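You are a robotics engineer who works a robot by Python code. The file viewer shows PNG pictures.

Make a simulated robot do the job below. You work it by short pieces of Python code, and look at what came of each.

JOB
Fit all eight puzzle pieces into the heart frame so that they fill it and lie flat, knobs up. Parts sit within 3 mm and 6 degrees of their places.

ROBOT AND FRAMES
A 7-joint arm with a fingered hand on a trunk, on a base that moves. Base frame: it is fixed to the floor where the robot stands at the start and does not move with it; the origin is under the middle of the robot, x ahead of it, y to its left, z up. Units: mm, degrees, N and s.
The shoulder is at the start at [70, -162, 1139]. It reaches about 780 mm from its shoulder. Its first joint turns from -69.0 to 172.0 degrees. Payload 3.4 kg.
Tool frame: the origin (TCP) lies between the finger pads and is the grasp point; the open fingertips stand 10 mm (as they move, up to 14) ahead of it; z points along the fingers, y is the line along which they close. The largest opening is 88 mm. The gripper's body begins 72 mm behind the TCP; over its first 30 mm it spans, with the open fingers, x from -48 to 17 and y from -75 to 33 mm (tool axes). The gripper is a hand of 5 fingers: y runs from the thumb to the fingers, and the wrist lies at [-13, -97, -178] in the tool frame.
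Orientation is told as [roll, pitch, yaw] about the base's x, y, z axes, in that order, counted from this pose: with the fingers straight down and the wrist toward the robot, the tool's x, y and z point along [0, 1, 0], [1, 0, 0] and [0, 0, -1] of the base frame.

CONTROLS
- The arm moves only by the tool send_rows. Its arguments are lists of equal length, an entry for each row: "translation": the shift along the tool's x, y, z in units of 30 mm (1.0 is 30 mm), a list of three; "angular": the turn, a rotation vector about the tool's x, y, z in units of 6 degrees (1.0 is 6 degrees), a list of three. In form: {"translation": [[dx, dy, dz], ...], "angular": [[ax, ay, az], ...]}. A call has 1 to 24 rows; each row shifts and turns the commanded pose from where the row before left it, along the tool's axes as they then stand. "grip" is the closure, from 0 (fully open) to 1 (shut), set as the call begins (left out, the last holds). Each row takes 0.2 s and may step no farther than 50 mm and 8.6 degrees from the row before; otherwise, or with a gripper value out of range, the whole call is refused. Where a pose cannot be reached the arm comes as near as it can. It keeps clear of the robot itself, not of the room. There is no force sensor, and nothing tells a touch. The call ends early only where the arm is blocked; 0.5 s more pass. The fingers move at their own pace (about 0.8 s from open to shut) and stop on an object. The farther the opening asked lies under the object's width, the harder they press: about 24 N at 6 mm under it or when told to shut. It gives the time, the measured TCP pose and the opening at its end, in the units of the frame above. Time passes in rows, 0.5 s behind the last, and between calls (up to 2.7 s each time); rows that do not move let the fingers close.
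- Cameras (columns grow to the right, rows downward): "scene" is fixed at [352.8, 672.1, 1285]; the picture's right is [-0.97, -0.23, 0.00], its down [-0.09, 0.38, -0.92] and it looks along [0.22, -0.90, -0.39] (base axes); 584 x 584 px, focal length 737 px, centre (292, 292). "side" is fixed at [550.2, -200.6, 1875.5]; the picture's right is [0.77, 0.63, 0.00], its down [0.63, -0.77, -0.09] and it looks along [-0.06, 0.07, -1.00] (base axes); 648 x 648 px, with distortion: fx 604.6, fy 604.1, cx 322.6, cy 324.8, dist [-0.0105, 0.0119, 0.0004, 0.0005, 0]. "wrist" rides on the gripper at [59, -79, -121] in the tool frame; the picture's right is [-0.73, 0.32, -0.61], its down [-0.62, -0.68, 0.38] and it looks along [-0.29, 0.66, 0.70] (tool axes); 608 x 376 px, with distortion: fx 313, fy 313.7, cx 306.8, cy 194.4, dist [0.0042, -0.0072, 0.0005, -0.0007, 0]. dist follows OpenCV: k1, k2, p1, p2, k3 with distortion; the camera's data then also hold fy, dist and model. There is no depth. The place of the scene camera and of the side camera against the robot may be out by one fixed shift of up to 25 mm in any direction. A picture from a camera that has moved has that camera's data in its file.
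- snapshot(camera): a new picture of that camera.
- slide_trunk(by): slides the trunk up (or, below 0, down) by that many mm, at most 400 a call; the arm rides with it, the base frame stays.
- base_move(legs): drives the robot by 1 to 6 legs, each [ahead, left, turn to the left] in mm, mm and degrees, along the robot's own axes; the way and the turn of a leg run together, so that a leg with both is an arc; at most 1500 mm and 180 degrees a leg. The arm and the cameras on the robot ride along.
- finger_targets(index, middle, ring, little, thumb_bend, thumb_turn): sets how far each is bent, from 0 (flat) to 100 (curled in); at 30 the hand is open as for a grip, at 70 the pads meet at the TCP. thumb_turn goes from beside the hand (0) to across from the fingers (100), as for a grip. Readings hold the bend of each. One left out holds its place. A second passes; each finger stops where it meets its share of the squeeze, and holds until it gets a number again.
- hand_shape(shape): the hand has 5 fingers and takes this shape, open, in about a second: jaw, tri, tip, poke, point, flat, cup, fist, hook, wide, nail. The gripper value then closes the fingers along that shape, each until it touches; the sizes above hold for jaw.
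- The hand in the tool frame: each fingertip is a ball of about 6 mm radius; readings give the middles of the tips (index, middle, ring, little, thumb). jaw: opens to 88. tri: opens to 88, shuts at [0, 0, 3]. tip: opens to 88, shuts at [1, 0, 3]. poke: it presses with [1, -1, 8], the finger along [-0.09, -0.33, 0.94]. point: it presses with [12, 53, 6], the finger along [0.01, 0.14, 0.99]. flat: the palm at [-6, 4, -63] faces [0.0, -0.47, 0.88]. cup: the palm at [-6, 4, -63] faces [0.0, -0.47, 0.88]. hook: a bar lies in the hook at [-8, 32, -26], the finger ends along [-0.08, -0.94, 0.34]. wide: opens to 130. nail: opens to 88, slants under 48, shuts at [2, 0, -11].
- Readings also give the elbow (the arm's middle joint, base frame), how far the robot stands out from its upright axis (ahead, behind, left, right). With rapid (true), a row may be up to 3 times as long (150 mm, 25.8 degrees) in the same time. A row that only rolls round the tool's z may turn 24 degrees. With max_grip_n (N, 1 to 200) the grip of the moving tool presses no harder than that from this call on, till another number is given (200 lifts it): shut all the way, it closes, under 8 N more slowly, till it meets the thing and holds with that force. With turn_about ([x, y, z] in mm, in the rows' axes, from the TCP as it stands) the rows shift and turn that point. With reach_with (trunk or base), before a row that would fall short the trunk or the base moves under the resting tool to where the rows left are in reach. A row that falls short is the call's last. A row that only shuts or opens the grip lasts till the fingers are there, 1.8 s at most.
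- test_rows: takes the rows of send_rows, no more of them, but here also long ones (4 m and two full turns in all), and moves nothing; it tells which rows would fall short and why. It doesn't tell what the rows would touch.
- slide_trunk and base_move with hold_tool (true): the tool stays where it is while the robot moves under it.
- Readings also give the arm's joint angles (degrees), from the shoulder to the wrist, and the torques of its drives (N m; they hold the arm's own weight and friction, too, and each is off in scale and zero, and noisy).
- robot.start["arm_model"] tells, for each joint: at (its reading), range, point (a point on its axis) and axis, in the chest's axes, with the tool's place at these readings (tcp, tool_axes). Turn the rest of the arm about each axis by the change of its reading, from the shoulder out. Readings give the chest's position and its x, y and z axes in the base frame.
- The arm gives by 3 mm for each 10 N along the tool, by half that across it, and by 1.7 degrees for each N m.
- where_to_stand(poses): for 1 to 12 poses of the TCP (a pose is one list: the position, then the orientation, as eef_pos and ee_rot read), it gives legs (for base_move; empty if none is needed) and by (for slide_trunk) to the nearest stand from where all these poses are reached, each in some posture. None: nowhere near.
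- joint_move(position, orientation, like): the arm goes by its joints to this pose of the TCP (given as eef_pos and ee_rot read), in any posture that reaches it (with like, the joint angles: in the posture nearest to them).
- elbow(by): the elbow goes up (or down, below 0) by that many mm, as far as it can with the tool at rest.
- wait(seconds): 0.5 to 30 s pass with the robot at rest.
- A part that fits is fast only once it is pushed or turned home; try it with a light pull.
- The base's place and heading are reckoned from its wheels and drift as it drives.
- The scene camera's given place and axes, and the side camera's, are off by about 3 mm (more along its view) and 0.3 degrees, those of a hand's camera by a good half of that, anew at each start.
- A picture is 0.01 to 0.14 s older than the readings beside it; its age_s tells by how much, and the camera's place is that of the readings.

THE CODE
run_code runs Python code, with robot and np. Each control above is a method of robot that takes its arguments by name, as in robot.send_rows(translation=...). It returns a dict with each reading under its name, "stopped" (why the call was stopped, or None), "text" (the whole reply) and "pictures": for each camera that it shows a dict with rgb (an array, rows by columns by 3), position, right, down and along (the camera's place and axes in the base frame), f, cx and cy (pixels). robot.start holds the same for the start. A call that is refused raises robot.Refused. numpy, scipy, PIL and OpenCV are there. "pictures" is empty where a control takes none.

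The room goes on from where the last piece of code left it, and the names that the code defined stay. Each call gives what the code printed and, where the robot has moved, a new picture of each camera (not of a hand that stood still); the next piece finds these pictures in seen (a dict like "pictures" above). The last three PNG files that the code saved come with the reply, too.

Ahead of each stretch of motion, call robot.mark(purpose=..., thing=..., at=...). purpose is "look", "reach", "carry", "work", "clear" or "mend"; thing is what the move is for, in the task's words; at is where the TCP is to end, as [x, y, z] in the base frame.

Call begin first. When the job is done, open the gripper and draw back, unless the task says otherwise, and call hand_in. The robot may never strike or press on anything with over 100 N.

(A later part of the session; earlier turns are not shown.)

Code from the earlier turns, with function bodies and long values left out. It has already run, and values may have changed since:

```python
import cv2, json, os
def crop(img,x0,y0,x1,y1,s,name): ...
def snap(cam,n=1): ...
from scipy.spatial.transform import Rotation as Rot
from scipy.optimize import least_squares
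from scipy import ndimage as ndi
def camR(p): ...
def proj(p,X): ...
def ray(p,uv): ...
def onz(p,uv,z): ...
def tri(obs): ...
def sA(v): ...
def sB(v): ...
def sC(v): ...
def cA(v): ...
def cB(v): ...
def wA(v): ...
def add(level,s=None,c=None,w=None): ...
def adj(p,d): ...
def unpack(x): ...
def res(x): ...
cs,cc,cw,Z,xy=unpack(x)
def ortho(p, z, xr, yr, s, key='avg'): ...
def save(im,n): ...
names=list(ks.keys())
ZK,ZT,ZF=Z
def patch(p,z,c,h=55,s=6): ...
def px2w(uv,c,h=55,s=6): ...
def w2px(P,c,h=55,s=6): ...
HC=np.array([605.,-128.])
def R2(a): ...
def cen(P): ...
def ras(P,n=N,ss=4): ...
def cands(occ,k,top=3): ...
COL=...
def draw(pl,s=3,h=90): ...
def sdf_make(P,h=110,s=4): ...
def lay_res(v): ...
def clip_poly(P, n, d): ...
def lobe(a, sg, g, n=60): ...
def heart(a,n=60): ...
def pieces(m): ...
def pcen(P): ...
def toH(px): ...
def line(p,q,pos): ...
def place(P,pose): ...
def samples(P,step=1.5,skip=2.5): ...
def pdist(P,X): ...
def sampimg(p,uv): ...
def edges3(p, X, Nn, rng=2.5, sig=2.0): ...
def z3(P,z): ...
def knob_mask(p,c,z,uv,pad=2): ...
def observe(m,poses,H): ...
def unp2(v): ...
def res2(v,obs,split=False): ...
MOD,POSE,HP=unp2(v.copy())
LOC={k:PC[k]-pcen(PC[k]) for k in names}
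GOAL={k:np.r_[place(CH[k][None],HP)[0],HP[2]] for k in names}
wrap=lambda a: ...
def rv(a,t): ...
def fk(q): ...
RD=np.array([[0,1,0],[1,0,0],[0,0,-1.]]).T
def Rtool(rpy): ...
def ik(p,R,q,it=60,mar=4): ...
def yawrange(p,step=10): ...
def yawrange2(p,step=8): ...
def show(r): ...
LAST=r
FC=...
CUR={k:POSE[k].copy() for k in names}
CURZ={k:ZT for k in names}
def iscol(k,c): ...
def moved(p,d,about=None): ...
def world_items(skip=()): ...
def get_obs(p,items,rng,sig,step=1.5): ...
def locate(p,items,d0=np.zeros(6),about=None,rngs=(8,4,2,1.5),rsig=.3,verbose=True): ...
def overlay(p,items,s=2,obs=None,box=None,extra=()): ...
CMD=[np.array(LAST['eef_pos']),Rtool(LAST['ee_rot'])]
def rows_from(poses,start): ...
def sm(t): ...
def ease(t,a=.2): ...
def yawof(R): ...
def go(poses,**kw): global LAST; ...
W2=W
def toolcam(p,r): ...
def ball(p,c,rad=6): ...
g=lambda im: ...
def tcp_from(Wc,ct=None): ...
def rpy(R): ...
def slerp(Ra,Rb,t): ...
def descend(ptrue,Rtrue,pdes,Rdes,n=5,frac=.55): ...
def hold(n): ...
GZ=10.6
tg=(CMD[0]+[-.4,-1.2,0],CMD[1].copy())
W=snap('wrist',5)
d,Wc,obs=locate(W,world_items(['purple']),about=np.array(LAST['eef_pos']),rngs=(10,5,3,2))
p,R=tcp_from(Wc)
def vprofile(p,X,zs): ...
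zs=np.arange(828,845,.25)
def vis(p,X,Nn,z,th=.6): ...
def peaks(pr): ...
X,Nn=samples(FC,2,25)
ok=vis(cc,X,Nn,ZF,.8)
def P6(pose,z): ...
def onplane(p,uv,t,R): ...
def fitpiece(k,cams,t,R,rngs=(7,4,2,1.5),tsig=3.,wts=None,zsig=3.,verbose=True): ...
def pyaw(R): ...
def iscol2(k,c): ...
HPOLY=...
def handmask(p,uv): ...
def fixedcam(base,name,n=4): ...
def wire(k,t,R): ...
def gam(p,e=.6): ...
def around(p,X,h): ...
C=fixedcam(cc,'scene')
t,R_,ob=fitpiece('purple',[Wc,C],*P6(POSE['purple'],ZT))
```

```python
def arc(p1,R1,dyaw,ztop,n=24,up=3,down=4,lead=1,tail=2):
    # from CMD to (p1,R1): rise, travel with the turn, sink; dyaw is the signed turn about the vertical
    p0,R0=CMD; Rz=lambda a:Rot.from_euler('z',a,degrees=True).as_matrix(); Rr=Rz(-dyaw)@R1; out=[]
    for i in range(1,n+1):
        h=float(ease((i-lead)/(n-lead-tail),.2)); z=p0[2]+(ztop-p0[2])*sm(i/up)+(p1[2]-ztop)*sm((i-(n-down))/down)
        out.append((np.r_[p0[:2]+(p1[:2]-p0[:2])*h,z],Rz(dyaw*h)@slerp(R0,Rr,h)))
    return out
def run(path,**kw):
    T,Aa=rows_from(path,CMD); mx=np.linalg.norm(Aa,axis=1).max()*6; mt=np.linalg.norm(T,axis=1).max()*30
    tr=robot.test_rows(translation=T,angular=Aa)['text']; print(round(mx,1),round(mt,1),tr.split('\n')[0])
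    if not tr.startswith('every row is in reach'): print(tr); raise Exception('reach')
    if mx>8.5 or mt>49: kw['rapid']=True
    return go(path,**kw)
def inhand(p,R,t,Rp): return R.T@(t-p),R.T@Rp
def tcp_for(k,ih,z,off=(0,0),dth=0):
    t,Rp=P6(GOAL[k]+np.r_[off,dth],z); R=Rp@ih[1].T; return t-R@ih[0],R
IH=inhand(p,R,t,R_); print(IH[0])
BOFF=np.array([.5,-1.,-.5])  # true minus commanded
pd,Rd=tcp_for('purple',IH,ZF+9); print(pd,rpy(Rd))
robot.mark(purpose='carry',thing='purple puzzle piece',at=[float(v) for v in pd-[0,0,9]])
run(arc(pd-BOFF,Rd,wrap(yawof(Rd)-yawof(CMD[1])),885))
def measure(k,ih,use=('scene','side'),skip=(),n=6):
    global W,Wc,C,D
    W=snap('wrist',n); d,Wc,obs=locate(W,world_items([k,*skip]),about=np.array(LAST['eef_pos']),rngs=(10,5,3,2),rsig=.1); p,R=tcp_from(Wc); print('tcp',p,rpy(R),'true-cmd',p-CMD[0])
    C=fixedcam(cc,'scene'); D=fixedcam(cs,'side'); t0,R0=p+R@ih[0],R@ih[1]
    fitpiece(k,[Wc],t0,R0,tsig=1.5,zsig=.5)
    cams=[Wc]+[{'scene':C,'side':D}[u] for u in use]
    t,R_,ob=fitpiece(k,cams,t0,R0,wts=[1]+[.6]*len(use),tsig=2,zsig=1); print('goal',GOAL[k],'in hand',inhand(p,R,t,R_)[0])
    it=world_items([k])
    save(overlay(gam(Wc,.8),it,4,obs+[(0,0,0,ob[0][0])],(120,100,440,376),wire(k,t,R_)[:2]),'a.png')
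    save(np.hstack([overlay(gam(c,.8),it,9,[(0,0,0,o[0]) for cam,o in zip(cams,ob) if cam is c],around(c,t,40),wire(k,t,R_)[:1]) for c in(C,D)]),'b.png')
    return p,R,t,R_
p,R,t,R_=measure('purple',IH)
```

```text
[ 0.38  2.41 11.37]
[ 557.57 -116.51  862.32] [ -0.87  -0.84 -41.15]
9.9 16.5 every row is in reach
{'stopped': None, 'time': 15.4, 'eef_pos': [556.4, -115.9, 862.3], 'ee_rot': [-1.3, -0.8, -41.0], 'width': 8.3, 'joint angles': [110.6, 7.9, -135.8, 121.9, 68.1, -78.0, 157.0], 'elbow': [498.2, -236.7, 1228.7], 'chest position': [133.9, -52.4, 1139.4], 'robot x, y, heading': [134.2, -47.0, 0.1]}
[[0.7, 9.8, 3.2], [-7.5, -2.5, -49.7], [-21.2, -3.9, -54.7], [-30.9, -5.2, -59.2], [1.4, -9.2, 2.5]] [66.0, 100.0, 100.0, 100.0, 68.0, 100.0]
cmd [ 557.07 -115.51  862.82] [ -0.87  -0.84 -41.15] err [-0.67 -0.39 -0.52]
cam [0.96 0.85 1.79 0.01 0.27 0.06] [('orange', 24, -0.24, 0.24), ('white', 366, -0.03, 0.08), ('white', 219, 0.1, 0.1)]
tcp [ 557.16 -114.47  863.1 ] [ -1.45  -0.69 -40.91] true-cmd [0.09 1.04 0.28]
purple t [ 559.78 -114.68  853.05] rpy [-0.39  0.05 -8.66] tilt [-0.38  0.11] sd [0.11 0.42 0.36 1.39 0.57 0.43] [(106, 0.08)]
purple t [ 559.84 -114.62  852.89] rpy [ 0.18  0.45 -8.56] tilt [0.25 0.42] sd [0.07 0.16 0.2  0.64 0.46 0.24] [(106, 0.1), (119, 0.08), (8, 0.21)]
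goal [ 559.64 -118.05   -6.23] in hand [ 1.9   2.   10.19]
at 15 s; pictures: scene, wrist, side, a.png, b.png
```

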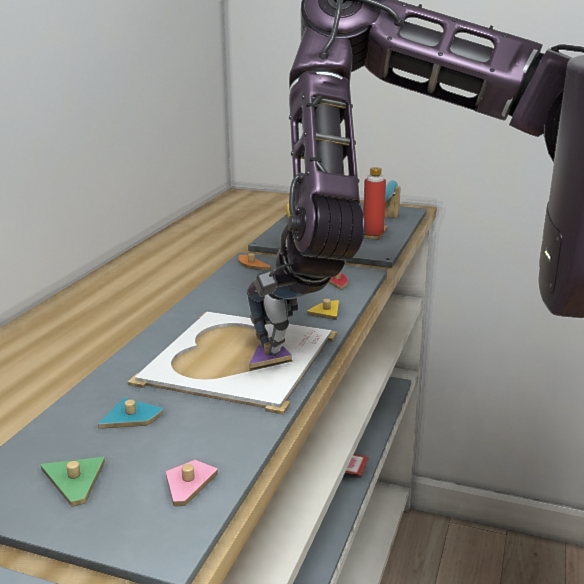

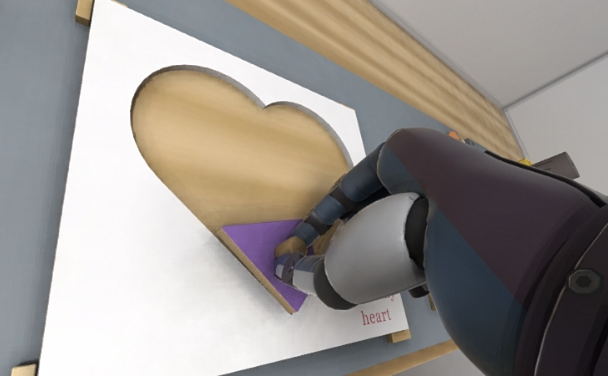

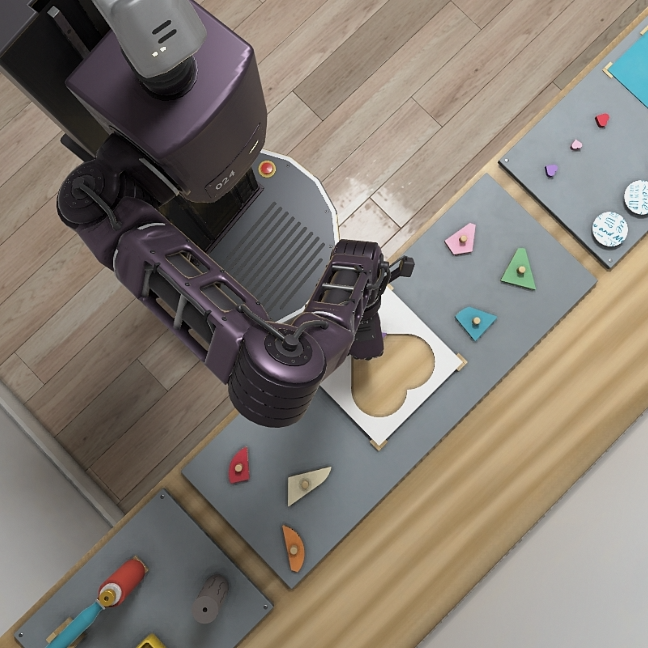

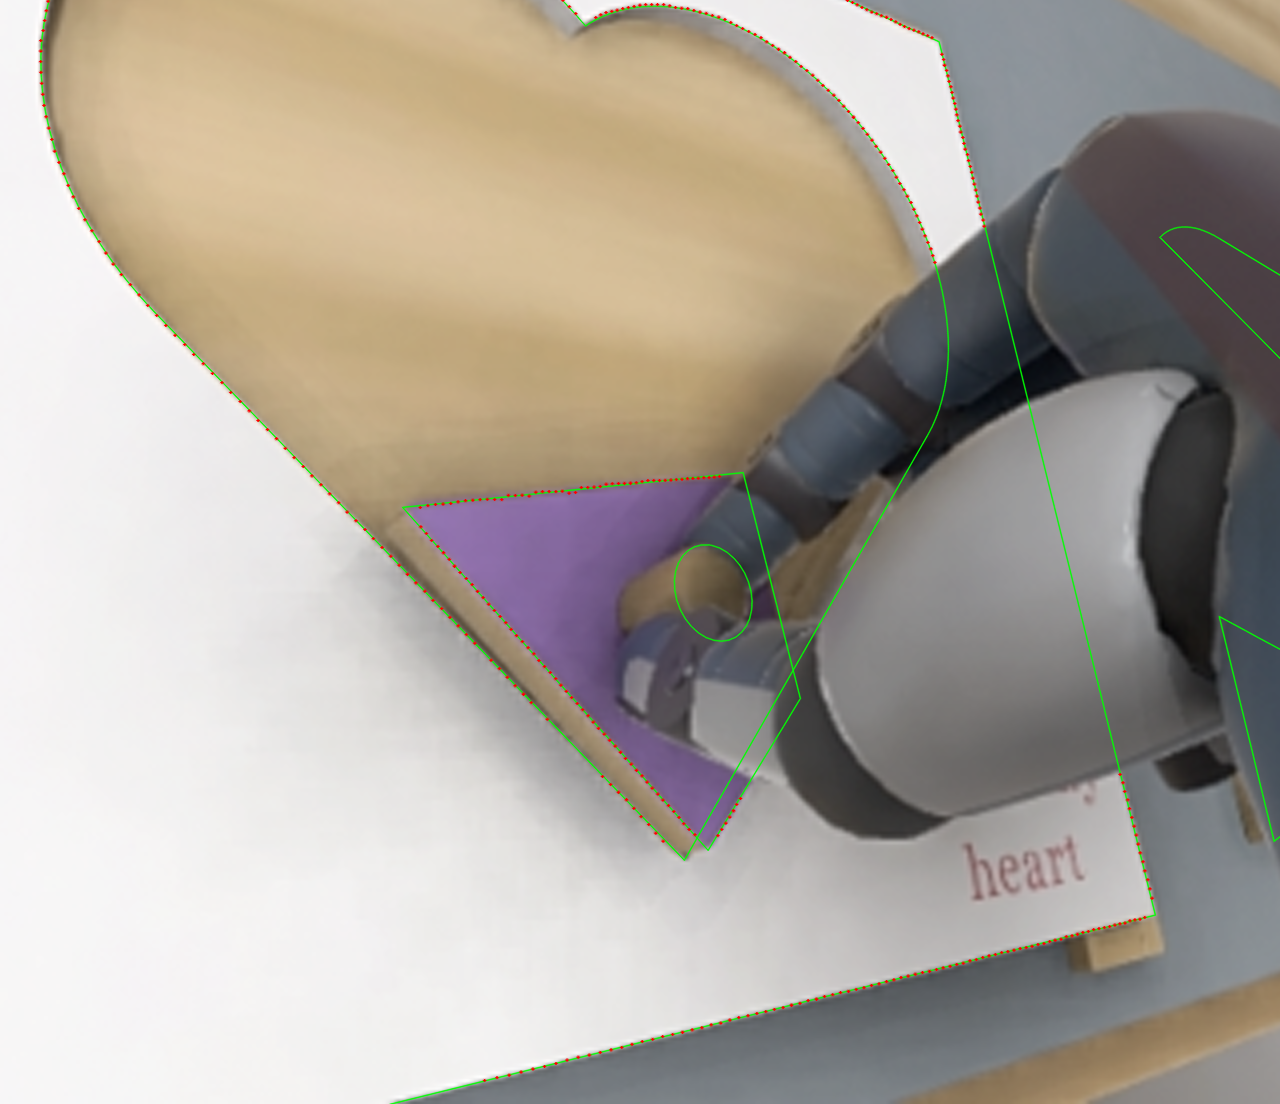

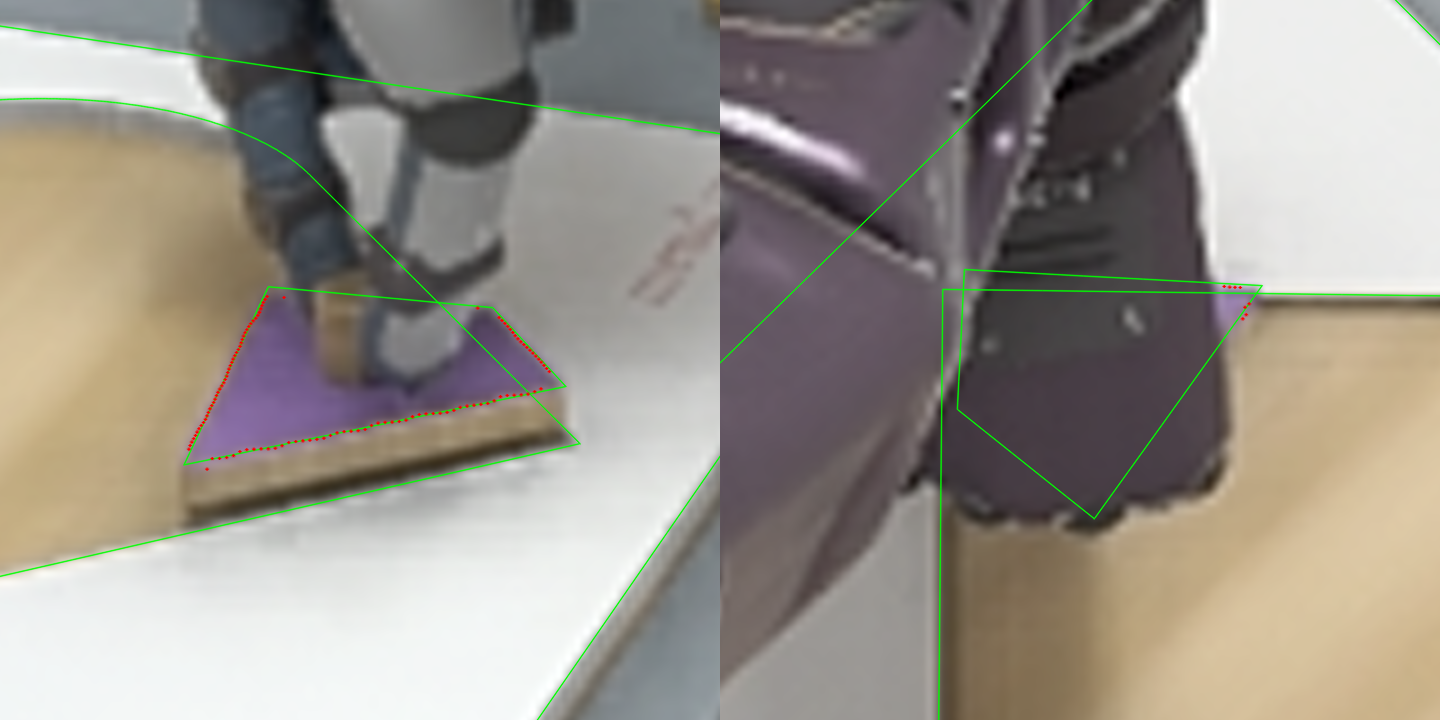

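```python
def cmd_for(k,p,R,t,R_,z,off=(0,0),dth=0):
    pd,Rd=tcp_for(k,inhand(p,R,t,R_),z,off,dth); return CMD[0]+pd-p,Rd@R.T@CMD[1]
def lower(k,p,R,t,R_,zend,off,endoff=(0,0),n=6,ns=3,frac=.45):
    a,Ra=cmd_for(k,p,R,t,R_,zend,off); b,Rb=cmd_for(k,p,R,t,R_,zend,endoff); out=[]
    for i in range(1,n+1):
        s=i/n; h=sm(s/frac); out.append((CMD[0]+np.r_[(a-CMD[0])[:2]*h,(a-CMD[0])[2]*ease(s,.4)],slerp(CMD[1],Ra,h)))
    return out+[(a+(b-a)*sm(i/ns),Rb) for i in range(1,ns+1)]
IH=inhand(p,R,t,R_)
run(lower('purple',p,R,t,R_,ZF+.4,(2.5,-.3),(-.2,0)))
p,R,t,R_=measure('purple',IH)
```

```text
1.2 2.9 every row is in reach
{'stopped': None, 'time': 17.7, 'eef_pos': [555.2, -120.0, 851.4], 'ee_rot': [-0.7, -1.1, -38.6], 'width': 8.1, 'joint angles': [110.1, 7.9, -138.1, 122.9, 64.1, -76.5, 157.9], 'elbow': [498.6, -237.5, 1223.9], 'chest position': [133.8, -52.2, 1139.1], 'robot x, y, heading': [134.3, -47.0, 0.1]}
[[0.8, 10.2, 2.6], [-7.5, -2.5, -49.7], [-20.7, -3.4, -55.1], [-30.9, -5.2, -59.2], [1.4, -9.2, 2.5]] [66.0, 100.0, 100.0, 100.0, 68.0, 100.0]
cmd [ 556.59 -119.01  852.29] [ -0.78  -1.32 -38.82] err [-1.39 -0.99 -0.89]
cam [ 1.52  1.35  1.7   0.07  0.17 -0.01] [('orange', 22, -0.21, 0.21), ('white', 346, -0.05, 0.08), ('white', 232, 0.14, 0.15)]
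tcp [ 557.3  -118.7   853.32] [ -0.92  -0.97 -38.6 ] true-cmd [0.71 0.31 1.03]
purple t [ 559.88 -117.41  844.95] rpy [ 0.42 -0.68 -5.68] tilt [ 0.35 -0.72] sd [0.13 0.43 0.36 1.39 0.69 0.46] [(107, 0.13)]
purple t [ 560.51 -119.81  842.96] rpy [-6.33 -3.67 -7.  ] tilt [-6.73 -2.85] sd [0.12 0.17 0.36 1.12 0.72 0.32] [(104, 0.15), (96, 0.11), (10, 0.07)]
goal [ 559.64 -118.05   -6.23] in hand [ 1.3   3.02 10.39]
at 18 s; pictures: scene, wrist, side, a.png, b.png
```

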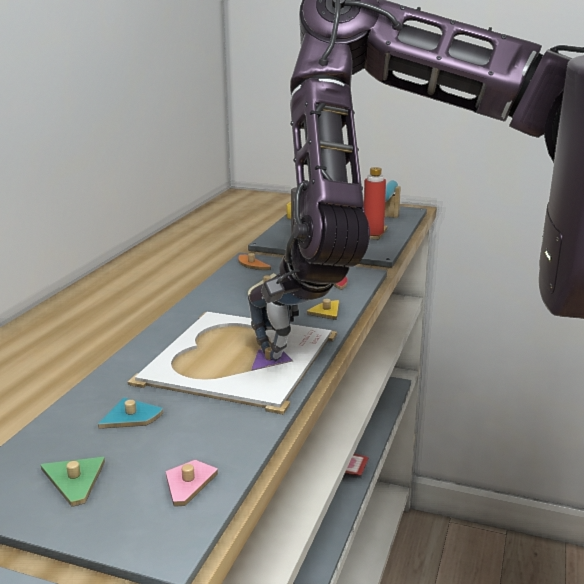

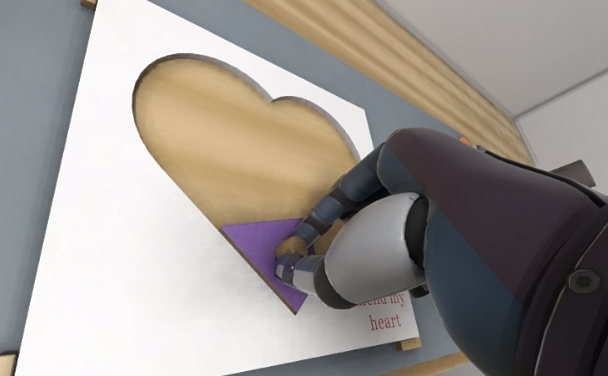

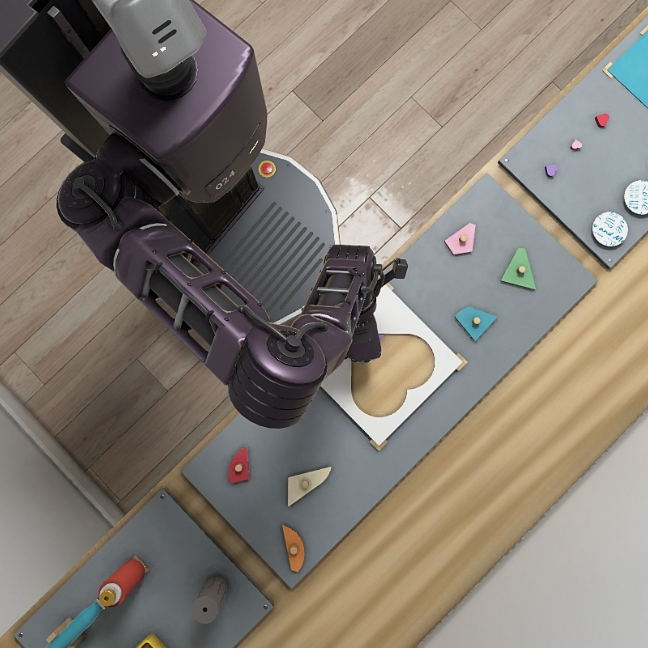

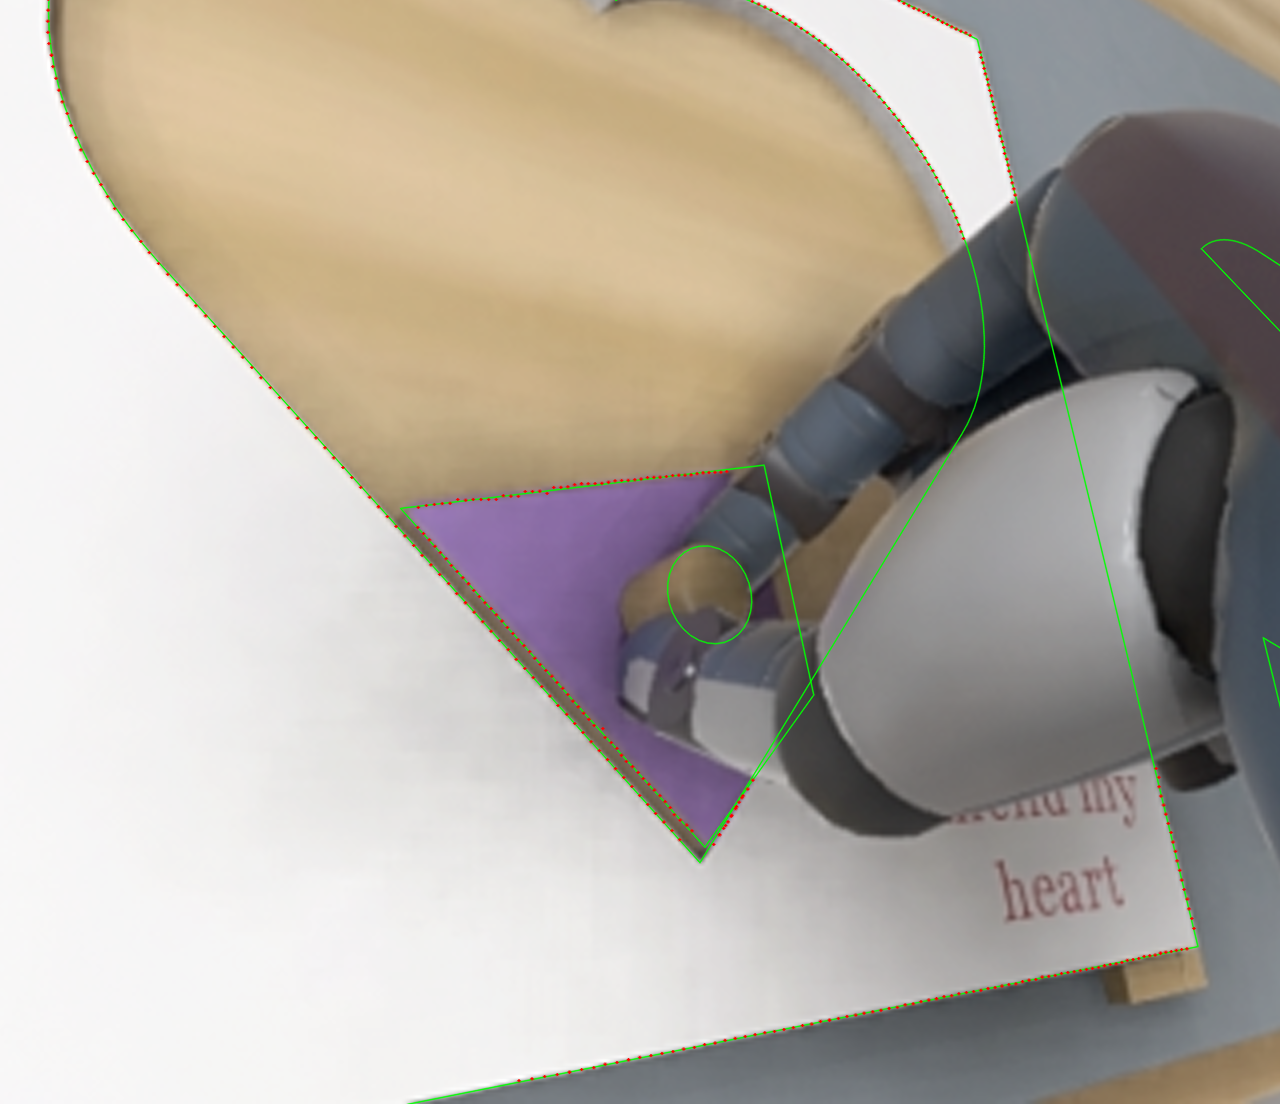

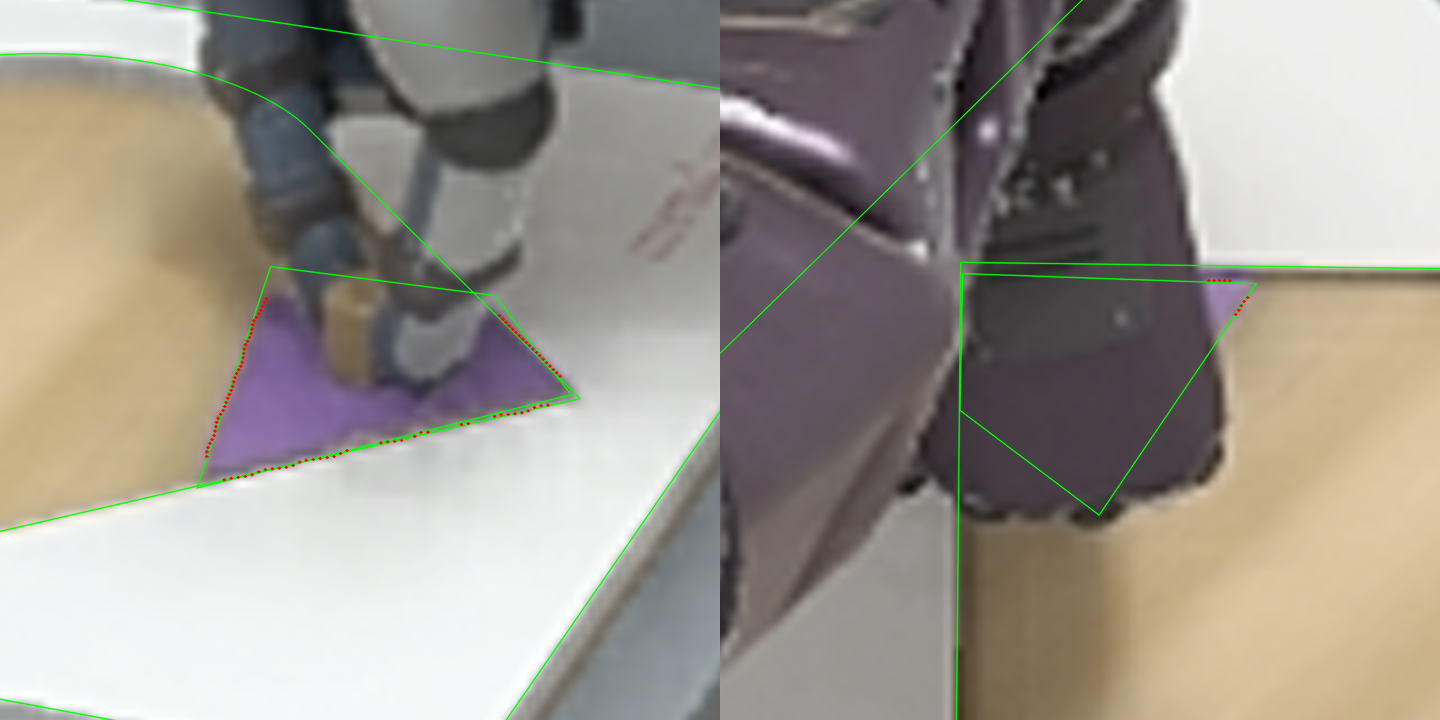

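```python
X,Nn=samples(place(heart(MOD[0]),HP)); u=proj(Wc,z3(X,ZF)); ok=vis(Wc,X,-Nn,ZF,.7)&(u[:,1]<140); print('pocket',ok.sum(),peaks(vprofile(Wc,X[ok],zs)))
W2c=locate(W2,world_items()[:0]+[(k,place(LOC[k],POSE[k]),ZT,1) for k in names]+world_items()[-2:],about=np.array([571.4,46.3,875.5]),rngs=(12,6,3,2))[1]
for k in('purple','green'):
    X,Nn=samples(place(LOC[k],POSE[k])); ok=vis(W2c,X,Nn,ZT,.5); print(k,peaks(vprofile(W2c,X[ok],zs)))
crop(gam(W,.7)['rgb'],210,195,340,325,8,'a.png');
```

```text
pocket 74 [(np.float64(834.0), np.float64(3.5)), (np.float64(837.25), np.float64(3.5)), (np.float64(842.0), np.float64(38.9)), (np.float64(843.5), np.float64(2.5))]
cam [ 1.83 -2.91  0.44  0.27 -0.1  -0.02] [('pink', 20, -0.05, 0.12), ('purple', 86, -0.23, 0.27), ('green', 60, 0.21, 0.22), ('white', 63, 0.0, 0.11)]
purple [(np.float64(832.75), np.float64(3.5)), (np.float64(839.25), np.float64(12.1))]
green [(np.float64(828.75), np.float64(1.2)), (np.float64(833.25), np.float64(7.5)), (np.float64(834.75), np.float64(2.6)), (np.float64(839.0), np.float64(14.6)), (np.float64(840.75), np.float64(2.1))]
at 18 s; pictures: a.png
```

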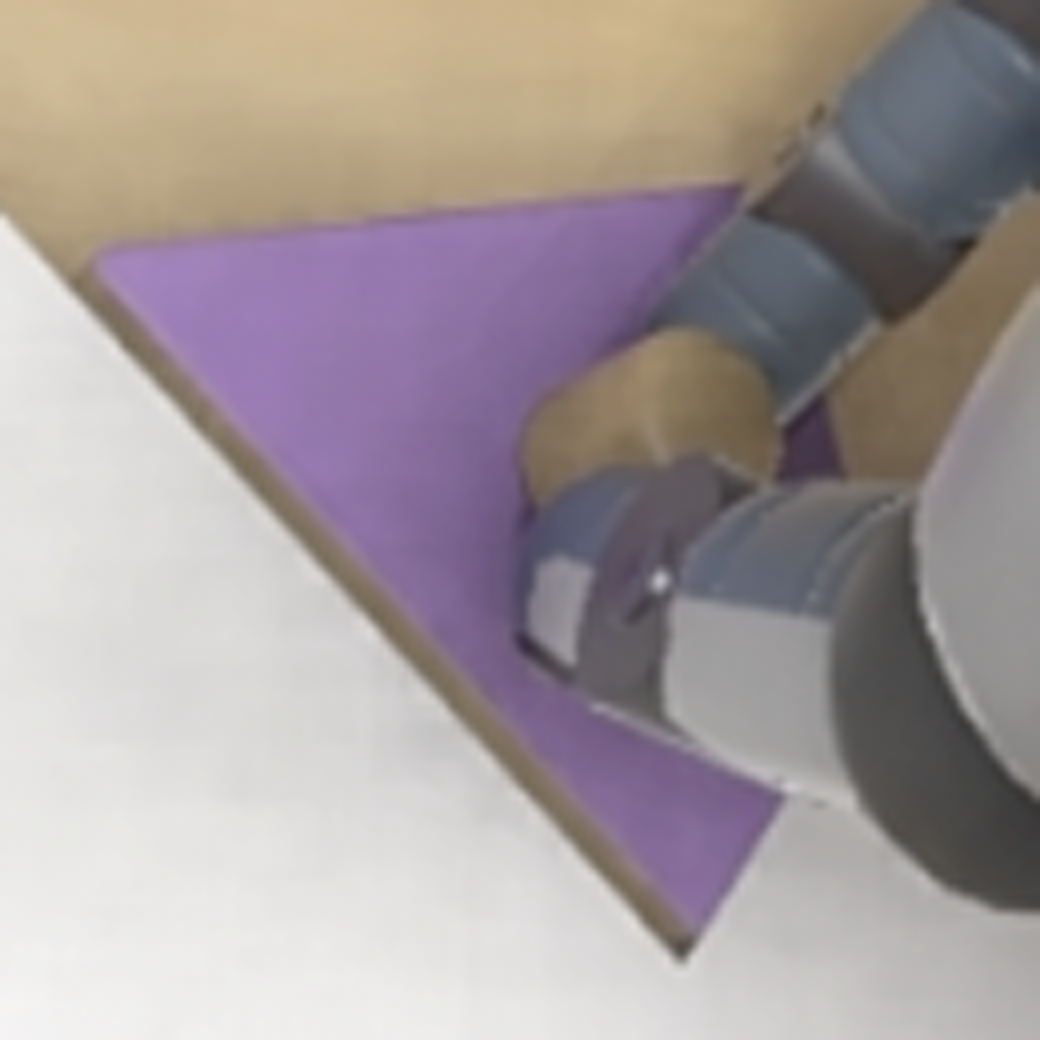

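```python
ZP=843.2
HP_INDEX=np.array([(652,322),(690,270),(745,195),(830,90),(1040,-150),(1400,-150),(1040,190),(880,335),(785,420),(770,370),(720,330)])/8+[210,195]
HP_THUMB=np.array([(517,640),(522,540),(550,490),(610,462),(700,452),(770,484),(915,484),(940,410),(1040,285),(1300,0),(3000,0),(3000,1500),(1900,1500),(1700,800),(1040,912),(940,885),(860,808),(780,785),(590,705)])/8+[210,195]
def handmask(p,uv,pad=1.2):
    if p['f']>400 or len(uv)==0: return np.zeros(len(uv),bool)
    return np.any([[cv2.pointPolygonTest(P.astype(np.float32),(float(a),float(b)),True)>-pad for a,b in uv] for P in(HP_INDEX,HP_THUMB)],0)
KN=[6.,12.,1.]
from scipy.spatial import ConvexHull
def knob_sil(p,t,R,kn=None):
    r,h,c=kn or KN; a=np.arange(48)*2*np.pi/48; ci=np.c_[np.cos(a),np.sin(a)]
    P=np.r_[z3(ci*r,0),z3(ci*r,h-c),z3(ci*(r-.3*c),h-.3*c),z3(ci*(r-c),h)]; u=proj(p,P@R.T+t); return u[ConvexHull(u).vertices]
def iswood(c):
    ch=c/np.maximum(c.sum(1,keepdims=True),1); return (ch[:,0]>.37)&(ch[:,0]<.50)&(ch[:,1]>.30)&(ch[:,1]<.375)&(ch[:,2]<.30)&(ch[:,2]>.15)
def knob_obs(p,t,R,rng,mask=True,kn=None):
    P=knob_sil(p,t,R,kn); Q=np.roll(P,-1,0); cum=np.r_[0,np.cumsum(np.linalg.norm(Q-P,axis=1))]; s=np.arange(0,cum[-1],1.5); i=np.searchsorted(cum,s,'right')-1
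    T=(Q-P)[i]; T/=np.linalg.norm(T,axis=1)[:,None]; u=P[i]+T*(s-cum[i])[:,None]; nu=np.c_[T[:,1],-T[:,0]]; nu*=np.sign(((u-P.mean(0))*nu).sum(1))[:,None]
    o=np.arange(-rng-2,rng+2.01,.1); I=sampimg(p,u[:,None]+o[None,:,None]*nu[:,None]); G=np.linalg.norm(ndi.gaussian_filter1d(I,5,axis=1,order=1),axis=2)*10
    j=np.clip((G*np.exp(-.5*(o/rng)**2)*(np.abs(o)<=rng)).argmax(1),20,len(o)-21); r=np.arange(len(j)); uv=u+o[j][:,None]*nu
    ok=(G[r,j]>4)&iswood(I[r,j-19])&(np.abs(o[j])<rng-.05)
    if mask: ok&=np.array([cv2.pointPolygonTest(HP_THUMB.astype(np.float32),(float(a),float(b)),True)<-2.5 for a,b in uv])
    return uv[ok]
t_,Rr=P6(POSE['purple'],ZT); uv=knob_obs(W2c,t_,Rr,2.5,False)
s_=least_squares(lambda w:pdist(knob_sil(W2c,t_+[w[2],w[3],0],Rr,[w[0],12,w[1]]),uv),[6,1,0,0],loss='soft_l1',f_scale=.3); print(len(uv),s_.x,np.abs(s_.fun).mean())
def fitpiece(k,cams,t,R,rngs=(6,3,2,1.5),tsig=3.,wts=None,zsig=3.,verbose=True,knob=True,mask=True,others=None):
    t0,R0=t.copy(),R.copy(); d=np.zeros(6); X,Nn=samples(LOC[k],1.,2.5); wts=wts or [1]*len(cams)
    ap=lambda d:(t0+d[:3],Rot.from_rotvec(np.radians(d[3:])).as_matrix()@R0)
    for rng in rngs:
        t,R=ap(d); obs=[]
        for p in cams:
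            rr=rng if p['f']<400 else max(1.3,rng/3)
            X3=z3(X,0)@R.T+t; N3=z3(Nn,0)@R.T
            uv,sc,g,ci_,co_=edges3(p,X3,N3,rr,rr*.8); ok=(g>4)&iscol2(k,ci_)&~(iscol2(k,co_)&(co_.sum(1)>.75*ci_.sum(1)))&knob_mask(p,t[:2],t[2],uv)
            if mask: ok&=~handmask(p,uv)
            if p['f']>700 and t[2]<846 and t[2]>841: ok&=((p['position']-X3)*N3).sum(1)<0
            obs.append((uv[ok],sc[ok]))
        ko=knob_obs(cams[0],t,R,rng,mask) if knob else np.zeros((0,2))
        def f(d):
            t,R=ap(d); r=[pdist(LOC[k],onplane(p,uv,t,R))*sc*w if len(uv) else np.zeros(0) for p,(uv,sc),w in zip(cams,obs,wts)]
            return r+[pdist(knob_sil(cams[0],t,R),ko)*.8 if len(ko) else np.zeros(0)]
        s_=least_squares(lambda d:np.r_[np.concatenate(f(d))/.6,d[3:5]/tsig,d[5]/10,d[:2]/5,d[2]/zsig],d,loss='soft_l1' if rng>2 else 'cauchy'); d=s_.x
    sd=np.sqrt(np.diag(np.linalg.inv(s_.jac.T@s_.jac))); t,R=ap(d)
    if verbose: print(k,'t',t,'yaw %.2f'%pyaw(R),'tilt',Rot.from_matrix(R@Rot.from_euler('z',-pyaw(R),degrees=True).as_matrix()).as_rotvec(degrees=True)[:2],'sd',sd,[(len(r),round(float(np.median(r)),2),round(float(np.median(np.abs(r))),2)) for r in f(d) if len(r)])
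    obs[0]=(np.r_[obs[0][0],ko],None)
    return t,R,obs
t0,R0=p+R@IH[0],R@IH[1]; print(t0)
fitpiece('purple',[Wc],t0,R0,tsig=1.5,zsig=1)
fitpiece('purple',[Wc,D],t0,R0,tsig=1.5,zsig=1)
t,R_,ob=fitpiece('purple',[Wc,C,D],t0,R0,wts=[1,.6,.6],tsig=1.5,zsig=1)
fitpiece('purple',[Wc,C,D],*P6(GOAL['purple'],ZP),wts=[1,.6,.6],tsig=.01,zsig=.01)
save(overlay(gam(Wc,.7),world_items(['purple']),8,[(0,0,0,ob[0][0])],(210,195,340,325),wire('purple',t,R_)[:3]),'a.png')
```

```text
52 [ 5.84  0.63  0.05 -0.11] 0.18413722605323585
[ 560.08 -118.7   843.14]
purple t [ 559.87 -117.32  845.06] yaw -5.81 tilt [ 0.26 -0.53] sd [0.11 0.27 0.34 0.52 0.39 0.27] [(111, 0.01, 0.11), (39, 0.03, 0.12)]
purple t [ 559.92 -117.45  844.89] yaw -5.91 tilt [ 0.01 -0.51] sd [0.1  0.25 0.31 0.5  0.38 0.26] [(111, 0.03, 0.11), (9, -0.05, 0.41), (38, 0.04, 0.11)]
purple t [ 559.98 -117.71  844.54] yaw -5.78 tilt [ 0.02 -0.68] sd [0.1  0.25 0.32 0.51 0.38 0.25] [(111, 0.05, 0.15), (69, -0.18, 0.18), (9, -0.06, 0.28), (38, 0.07, 0.15)]
purple t [ 560.29 -118.51  843.2 ] yaw -5.84 tilt [-0. -0.] sd [0.05 0.07 0.01 0.01 0.01 0.15] [(111, 0.23, 0.32), (69, 0.01, 0.04), (10, 0.24, 0.24), (38, -0.03, 0.15)]
at 18 s; pictures: a.png
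```

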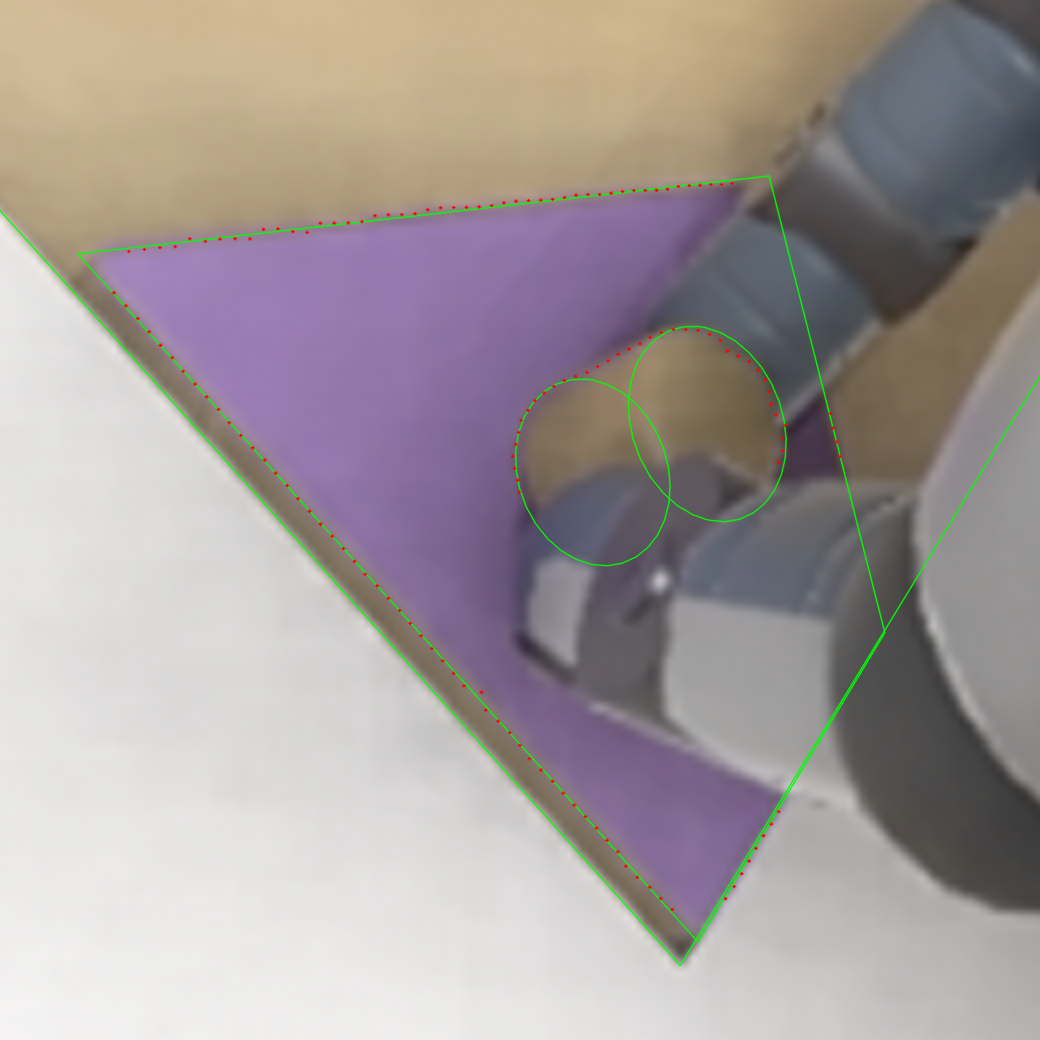

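```python
KN[:]=[5.9,12,.7]
run([(CMD[0]+np.array([-1.3,.7,0])*s,CMD[1].copy()) for s in(.6,1)])
robot.mark(purpose='clear',thing='purple puzzle piece',at=[556,-118,885])
go(hold(2),grip=.72)
W=snap('wrist',5); d,Wc,obs=locate(W,world_items(['purple']),about=np.array(LAST['eef_pos']),rngs=(10,5,3,2),rsig=.1); p,R=tcp_from(Wc); print(p,rpy(R))
t,R_,ob=fitpiece('purple',[Wc],*P6(GOAL['purple'],ZP),tsig=.01,zsig=.01)
save(overlay(gam(Wc,.7),world_items(['purple']),8,[(0,0,0,ob[0][0])],(210,195,340,325),wire('purple',t,R_)[:3]),'a.png')
CUR['purple']=np.r_[t[:2],pyaw(R_)]; CURZ['purple']=ZP
```

```text
0.0 0.9 every row is in reach
{'stopped': None, 'time': 18.3, 'eef_pos': [554.1, -119.8, 851.0], 'ee_rot': [-0.8, -1.1, -38.7], 'width': 8.0, 'joint angles': [110.0, 7.7, -137.9, 123.1, 64.2, -76.8, 158.4], 'elbow': [500.6, -233.5, 1222.4], 'chest position': [134.0, -52.5, 1139.1], 'robot x, y, heading': [134.3, -47.0, 0.1]}
[[-0.2, 10.0, 3.1], [-7.5, -2.5, -49.7], [-20.7, -3.4, -55.1], [-30.9, -5.2, -59.2], [1.4, -9.2, 2.5]] [66.0, 100.0, 100.0, 100.0, 68.0, 100.0]
cmd [ 555.29 -118.31  852.29] [ -0.78  -1.32 -38.82] err [-1.19 -1.49 -1.29]
{'stopped': None, 'time': 19.9, 'eef_pos': [552.8, -117.2, 850.4], 'ee_rot': [-0.7, -1.1, -38.7], 'width': 31.8, 'joint angles': [109.8, 7.5, -137.9, 123.1, 64.2, -76.8, 158.5], 'elbow': [501.2, -236.2, 1223.1], 'chest position': [133.7, -52.2, 1139.1], 'robot x, y, heading': [134.2, -47.0, 0.1]}
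[[0.0, 22.9, 2.5], [-7.3, -2.6, -40.6], [-21.3, -5.2, -47.7], [-30.6, -7.5, -52.2], [-0.7, -19.3, 2.2]] [54.0, 93.0, 96.0, 97.0, 58.0, 100.0]
cmd [ 555.29 -118.31  852.29] [ -0.78  -1.32 -38.82] err [-2.49  1.11 -1.89]
cam [ 2.22 -0.31  1.52 -0.01  0.27 -0.12] [('orange', 27, -0.18, 0.2), ('white', 348, -0.04, 0.08), ('white', 210, 0.14, 0.14)]
[ 555.02 -117.1   852.8 ] [ -0.93  -1.   -38.6 ]
purple t [ 559.42 -118.06  843.2 ] yaw -5.73 tilt [-0. -0.] sd [0.05 0.07 0.01 0.01 0.01 0.19] [(81, 0.1, 0.1), (40, -0.01, 0.17)]
at 20 s; pictures: scene, wrist, side, a.png
```

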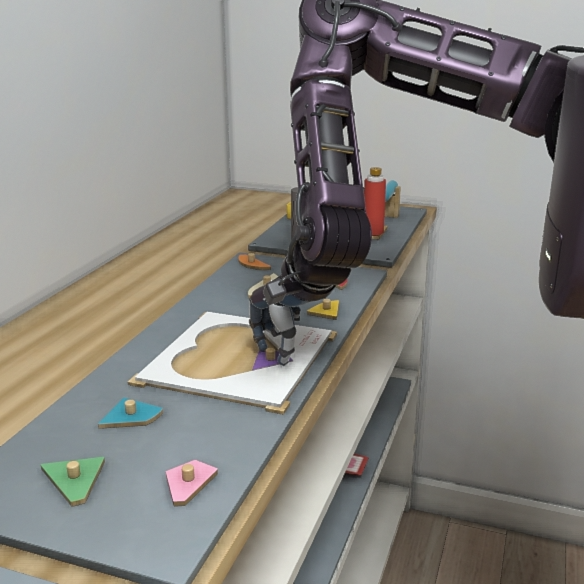

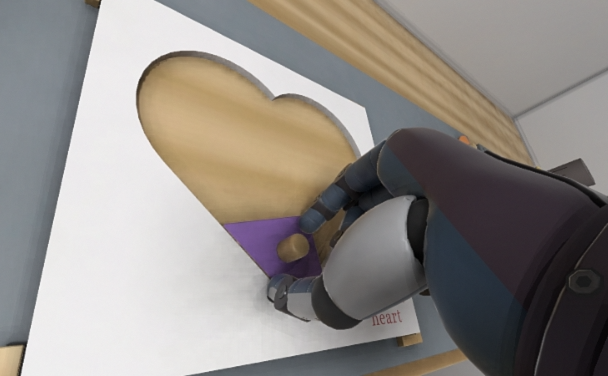

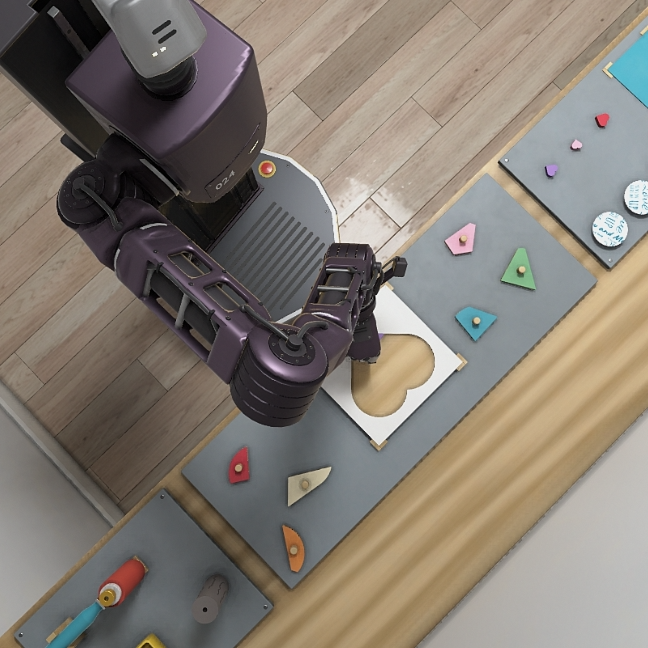

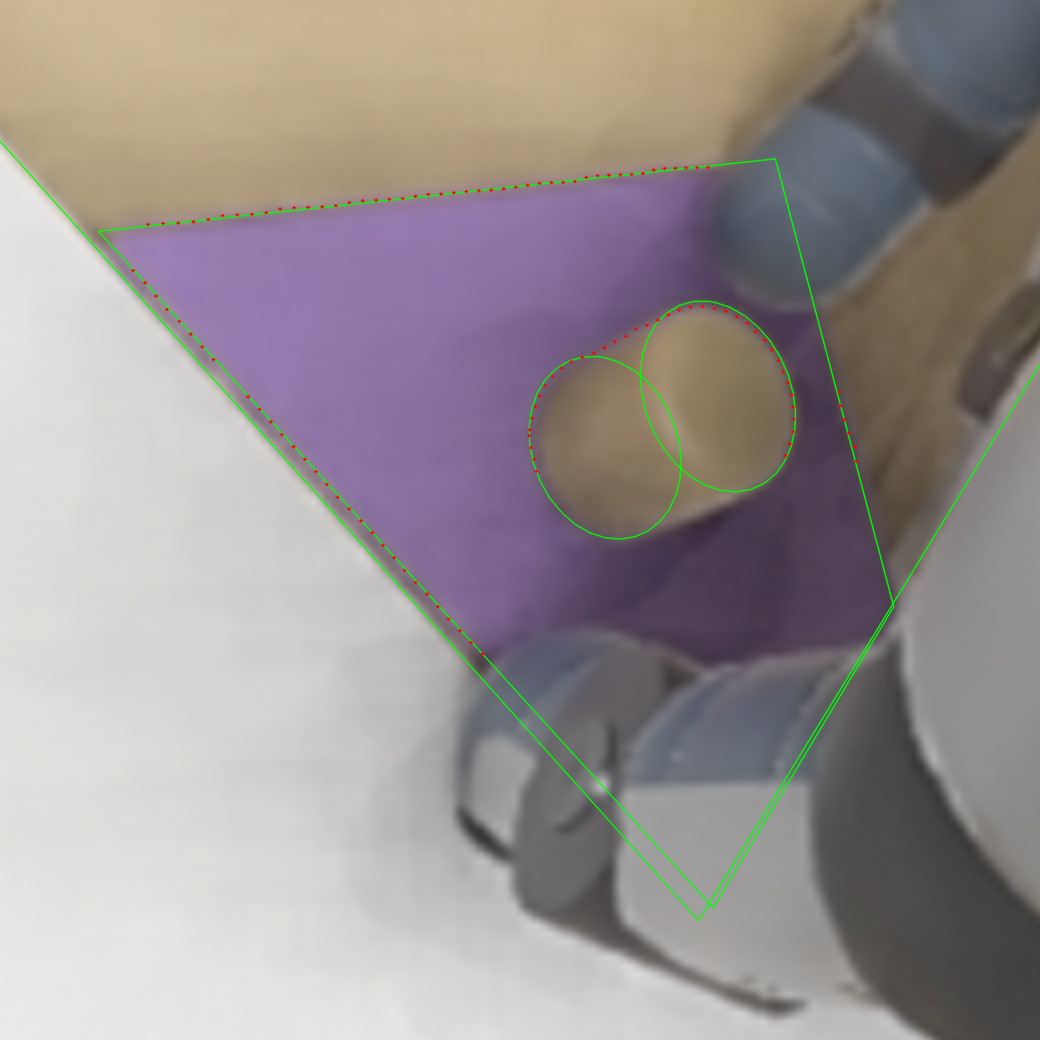

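```python
def pregrasp(k,yaw,n=12,h=22,grip=None,ztop=888,**kw):
    robot.mark(purpose='reach',thing=k+' puzzle piece',at=[float(CUR[k][0]),float(CUR[k][1]),float(ZT+GZ)])
    dy=yaw-yawof(CMD[1]); 
    run(arc(np.r_[CUR[k][:2],ZT+GZ+h]-BOFF,Rtool([0,0,yaw]),dy,ztop,n=n,up=3,down=3,lead=2,tail=0),**({'grip':grip} if grip is not None else {}))
    return look_pick(k)
def look_pick(k):
    global W,Wc,D,C
    W=snap('wrist',6); d,Wc,obs=locate(W,world_items(),about=np.array(LAST['eef_pos']),rngs=(12,6,3,2),rsig=.1); p,R=tcp_from(Wc); print('tcp',p,rpy(R),'true-cmd',p-CMD[0])
    t,R_,ob=fitpiece(k,[Wc],*P6(CUR[k],ZT),tsig=.01,zsig=.01,mask=False); print('model',CUR[k])
    save(overlay(gam(Wc,.8),world_items(),2,obs+[(0,0,0,ob[0][0])],None,wire(k,t,R_)[1:3]),'a.png')
    return p,R,t,R_
def check_placed(ks_,n=6):
    global D,C
    D=fixedcam(cs,'side',n); C=fixedcam(cc,'scene',n); out={}
    for k in ks_:
        out[k]=fitpiece(k,[D],*P6(CUR[k],ZP),rngs=(4,3,2),tsig=.01,zsig=.01,knob=False); print('   goal',GOAL[k],'cur',CUR[k])
    save(np.hstack([patch(D,ZP,HC,90,4),cv2.resize(C['rgb'][295:415,165:305],None,fx=6,fy=6,interpolation=cv2.INTER_CUBIC)]),'b.png'); return out
BOFF=np.array([.3,.3,0.])
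p,R,t,R_=pregrasp('yellow',-18,n=11)
_=check_placed(['purple'])
```

```text
2.9 25.3 every row is in reach
{'stopped': None, 'time': 23.6, 'eef_pos': [521.5, -294.1, 871.4], 'ee_rot': [0.0, 0.1, -18.1], 'width': 26.9, 'joint angles': [117.7, 64.6, -147.6, 141.4, 31.2, -69.7, 111.0], 'elbow': [344.4, -485.2, 1185.2], 'chest position': [133.0, -54.0, 1136.8], 'robot x, y, heading': [134.2, -47.0, 0.1]}
[[0.4, 18.3, 2.7], [-7.3, -2.6, -40.6], [-21.3, -5.8, -45.8], [-30.6, -7.5, -52.2], [-0.7, -19.3, 2.2]] [59.0, 93.0, 95.0, 96.0, 58.0, 100.0]
cmd [ 521.19 -294.37  871.77] [  0.   0. -18.] err [ 0.31  0.27 -0.37]
cam [ 1.8   0.15  1.64 -0.09  0.2   0.02] [('yellow', 78, -0.1, 0.14), ('red', 45, -0.02, 0.13), ('cream', 62, 0.05, 0.07), ('white', 160, -0.05, 0.07), ('white', 90, 0.15, 0.18)]
tcp [ 522.37 -293.82  872.48] [ -0.2   0.1 -18. ] true-cmd [1.19 0.55 0.71]
yellow t [ 521.49 -294.15  839.17] yaw -159.14 tilt [0. 0.] sd [0.05 0.05 0.01 0.01 0.01 0.18] [(117, -0.08, 0.1), (56, 0.09, 0.32)]
model [ 521.49 -294.07 -159.07]
purple t [ 558.32 -118.28  843.2 ] yaw -5.97 tilt [0. 0.] sd [0.13 0.14 0.01 0.01 0.01 0.45] [(146, 0.02, 0.12)]
   goal [ 559.64 -118.05   -6.23] cur [ 559.42 -118.06   -5.73]
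at 24 s; pictures: scene, wrist, side, a.png, b.png
```

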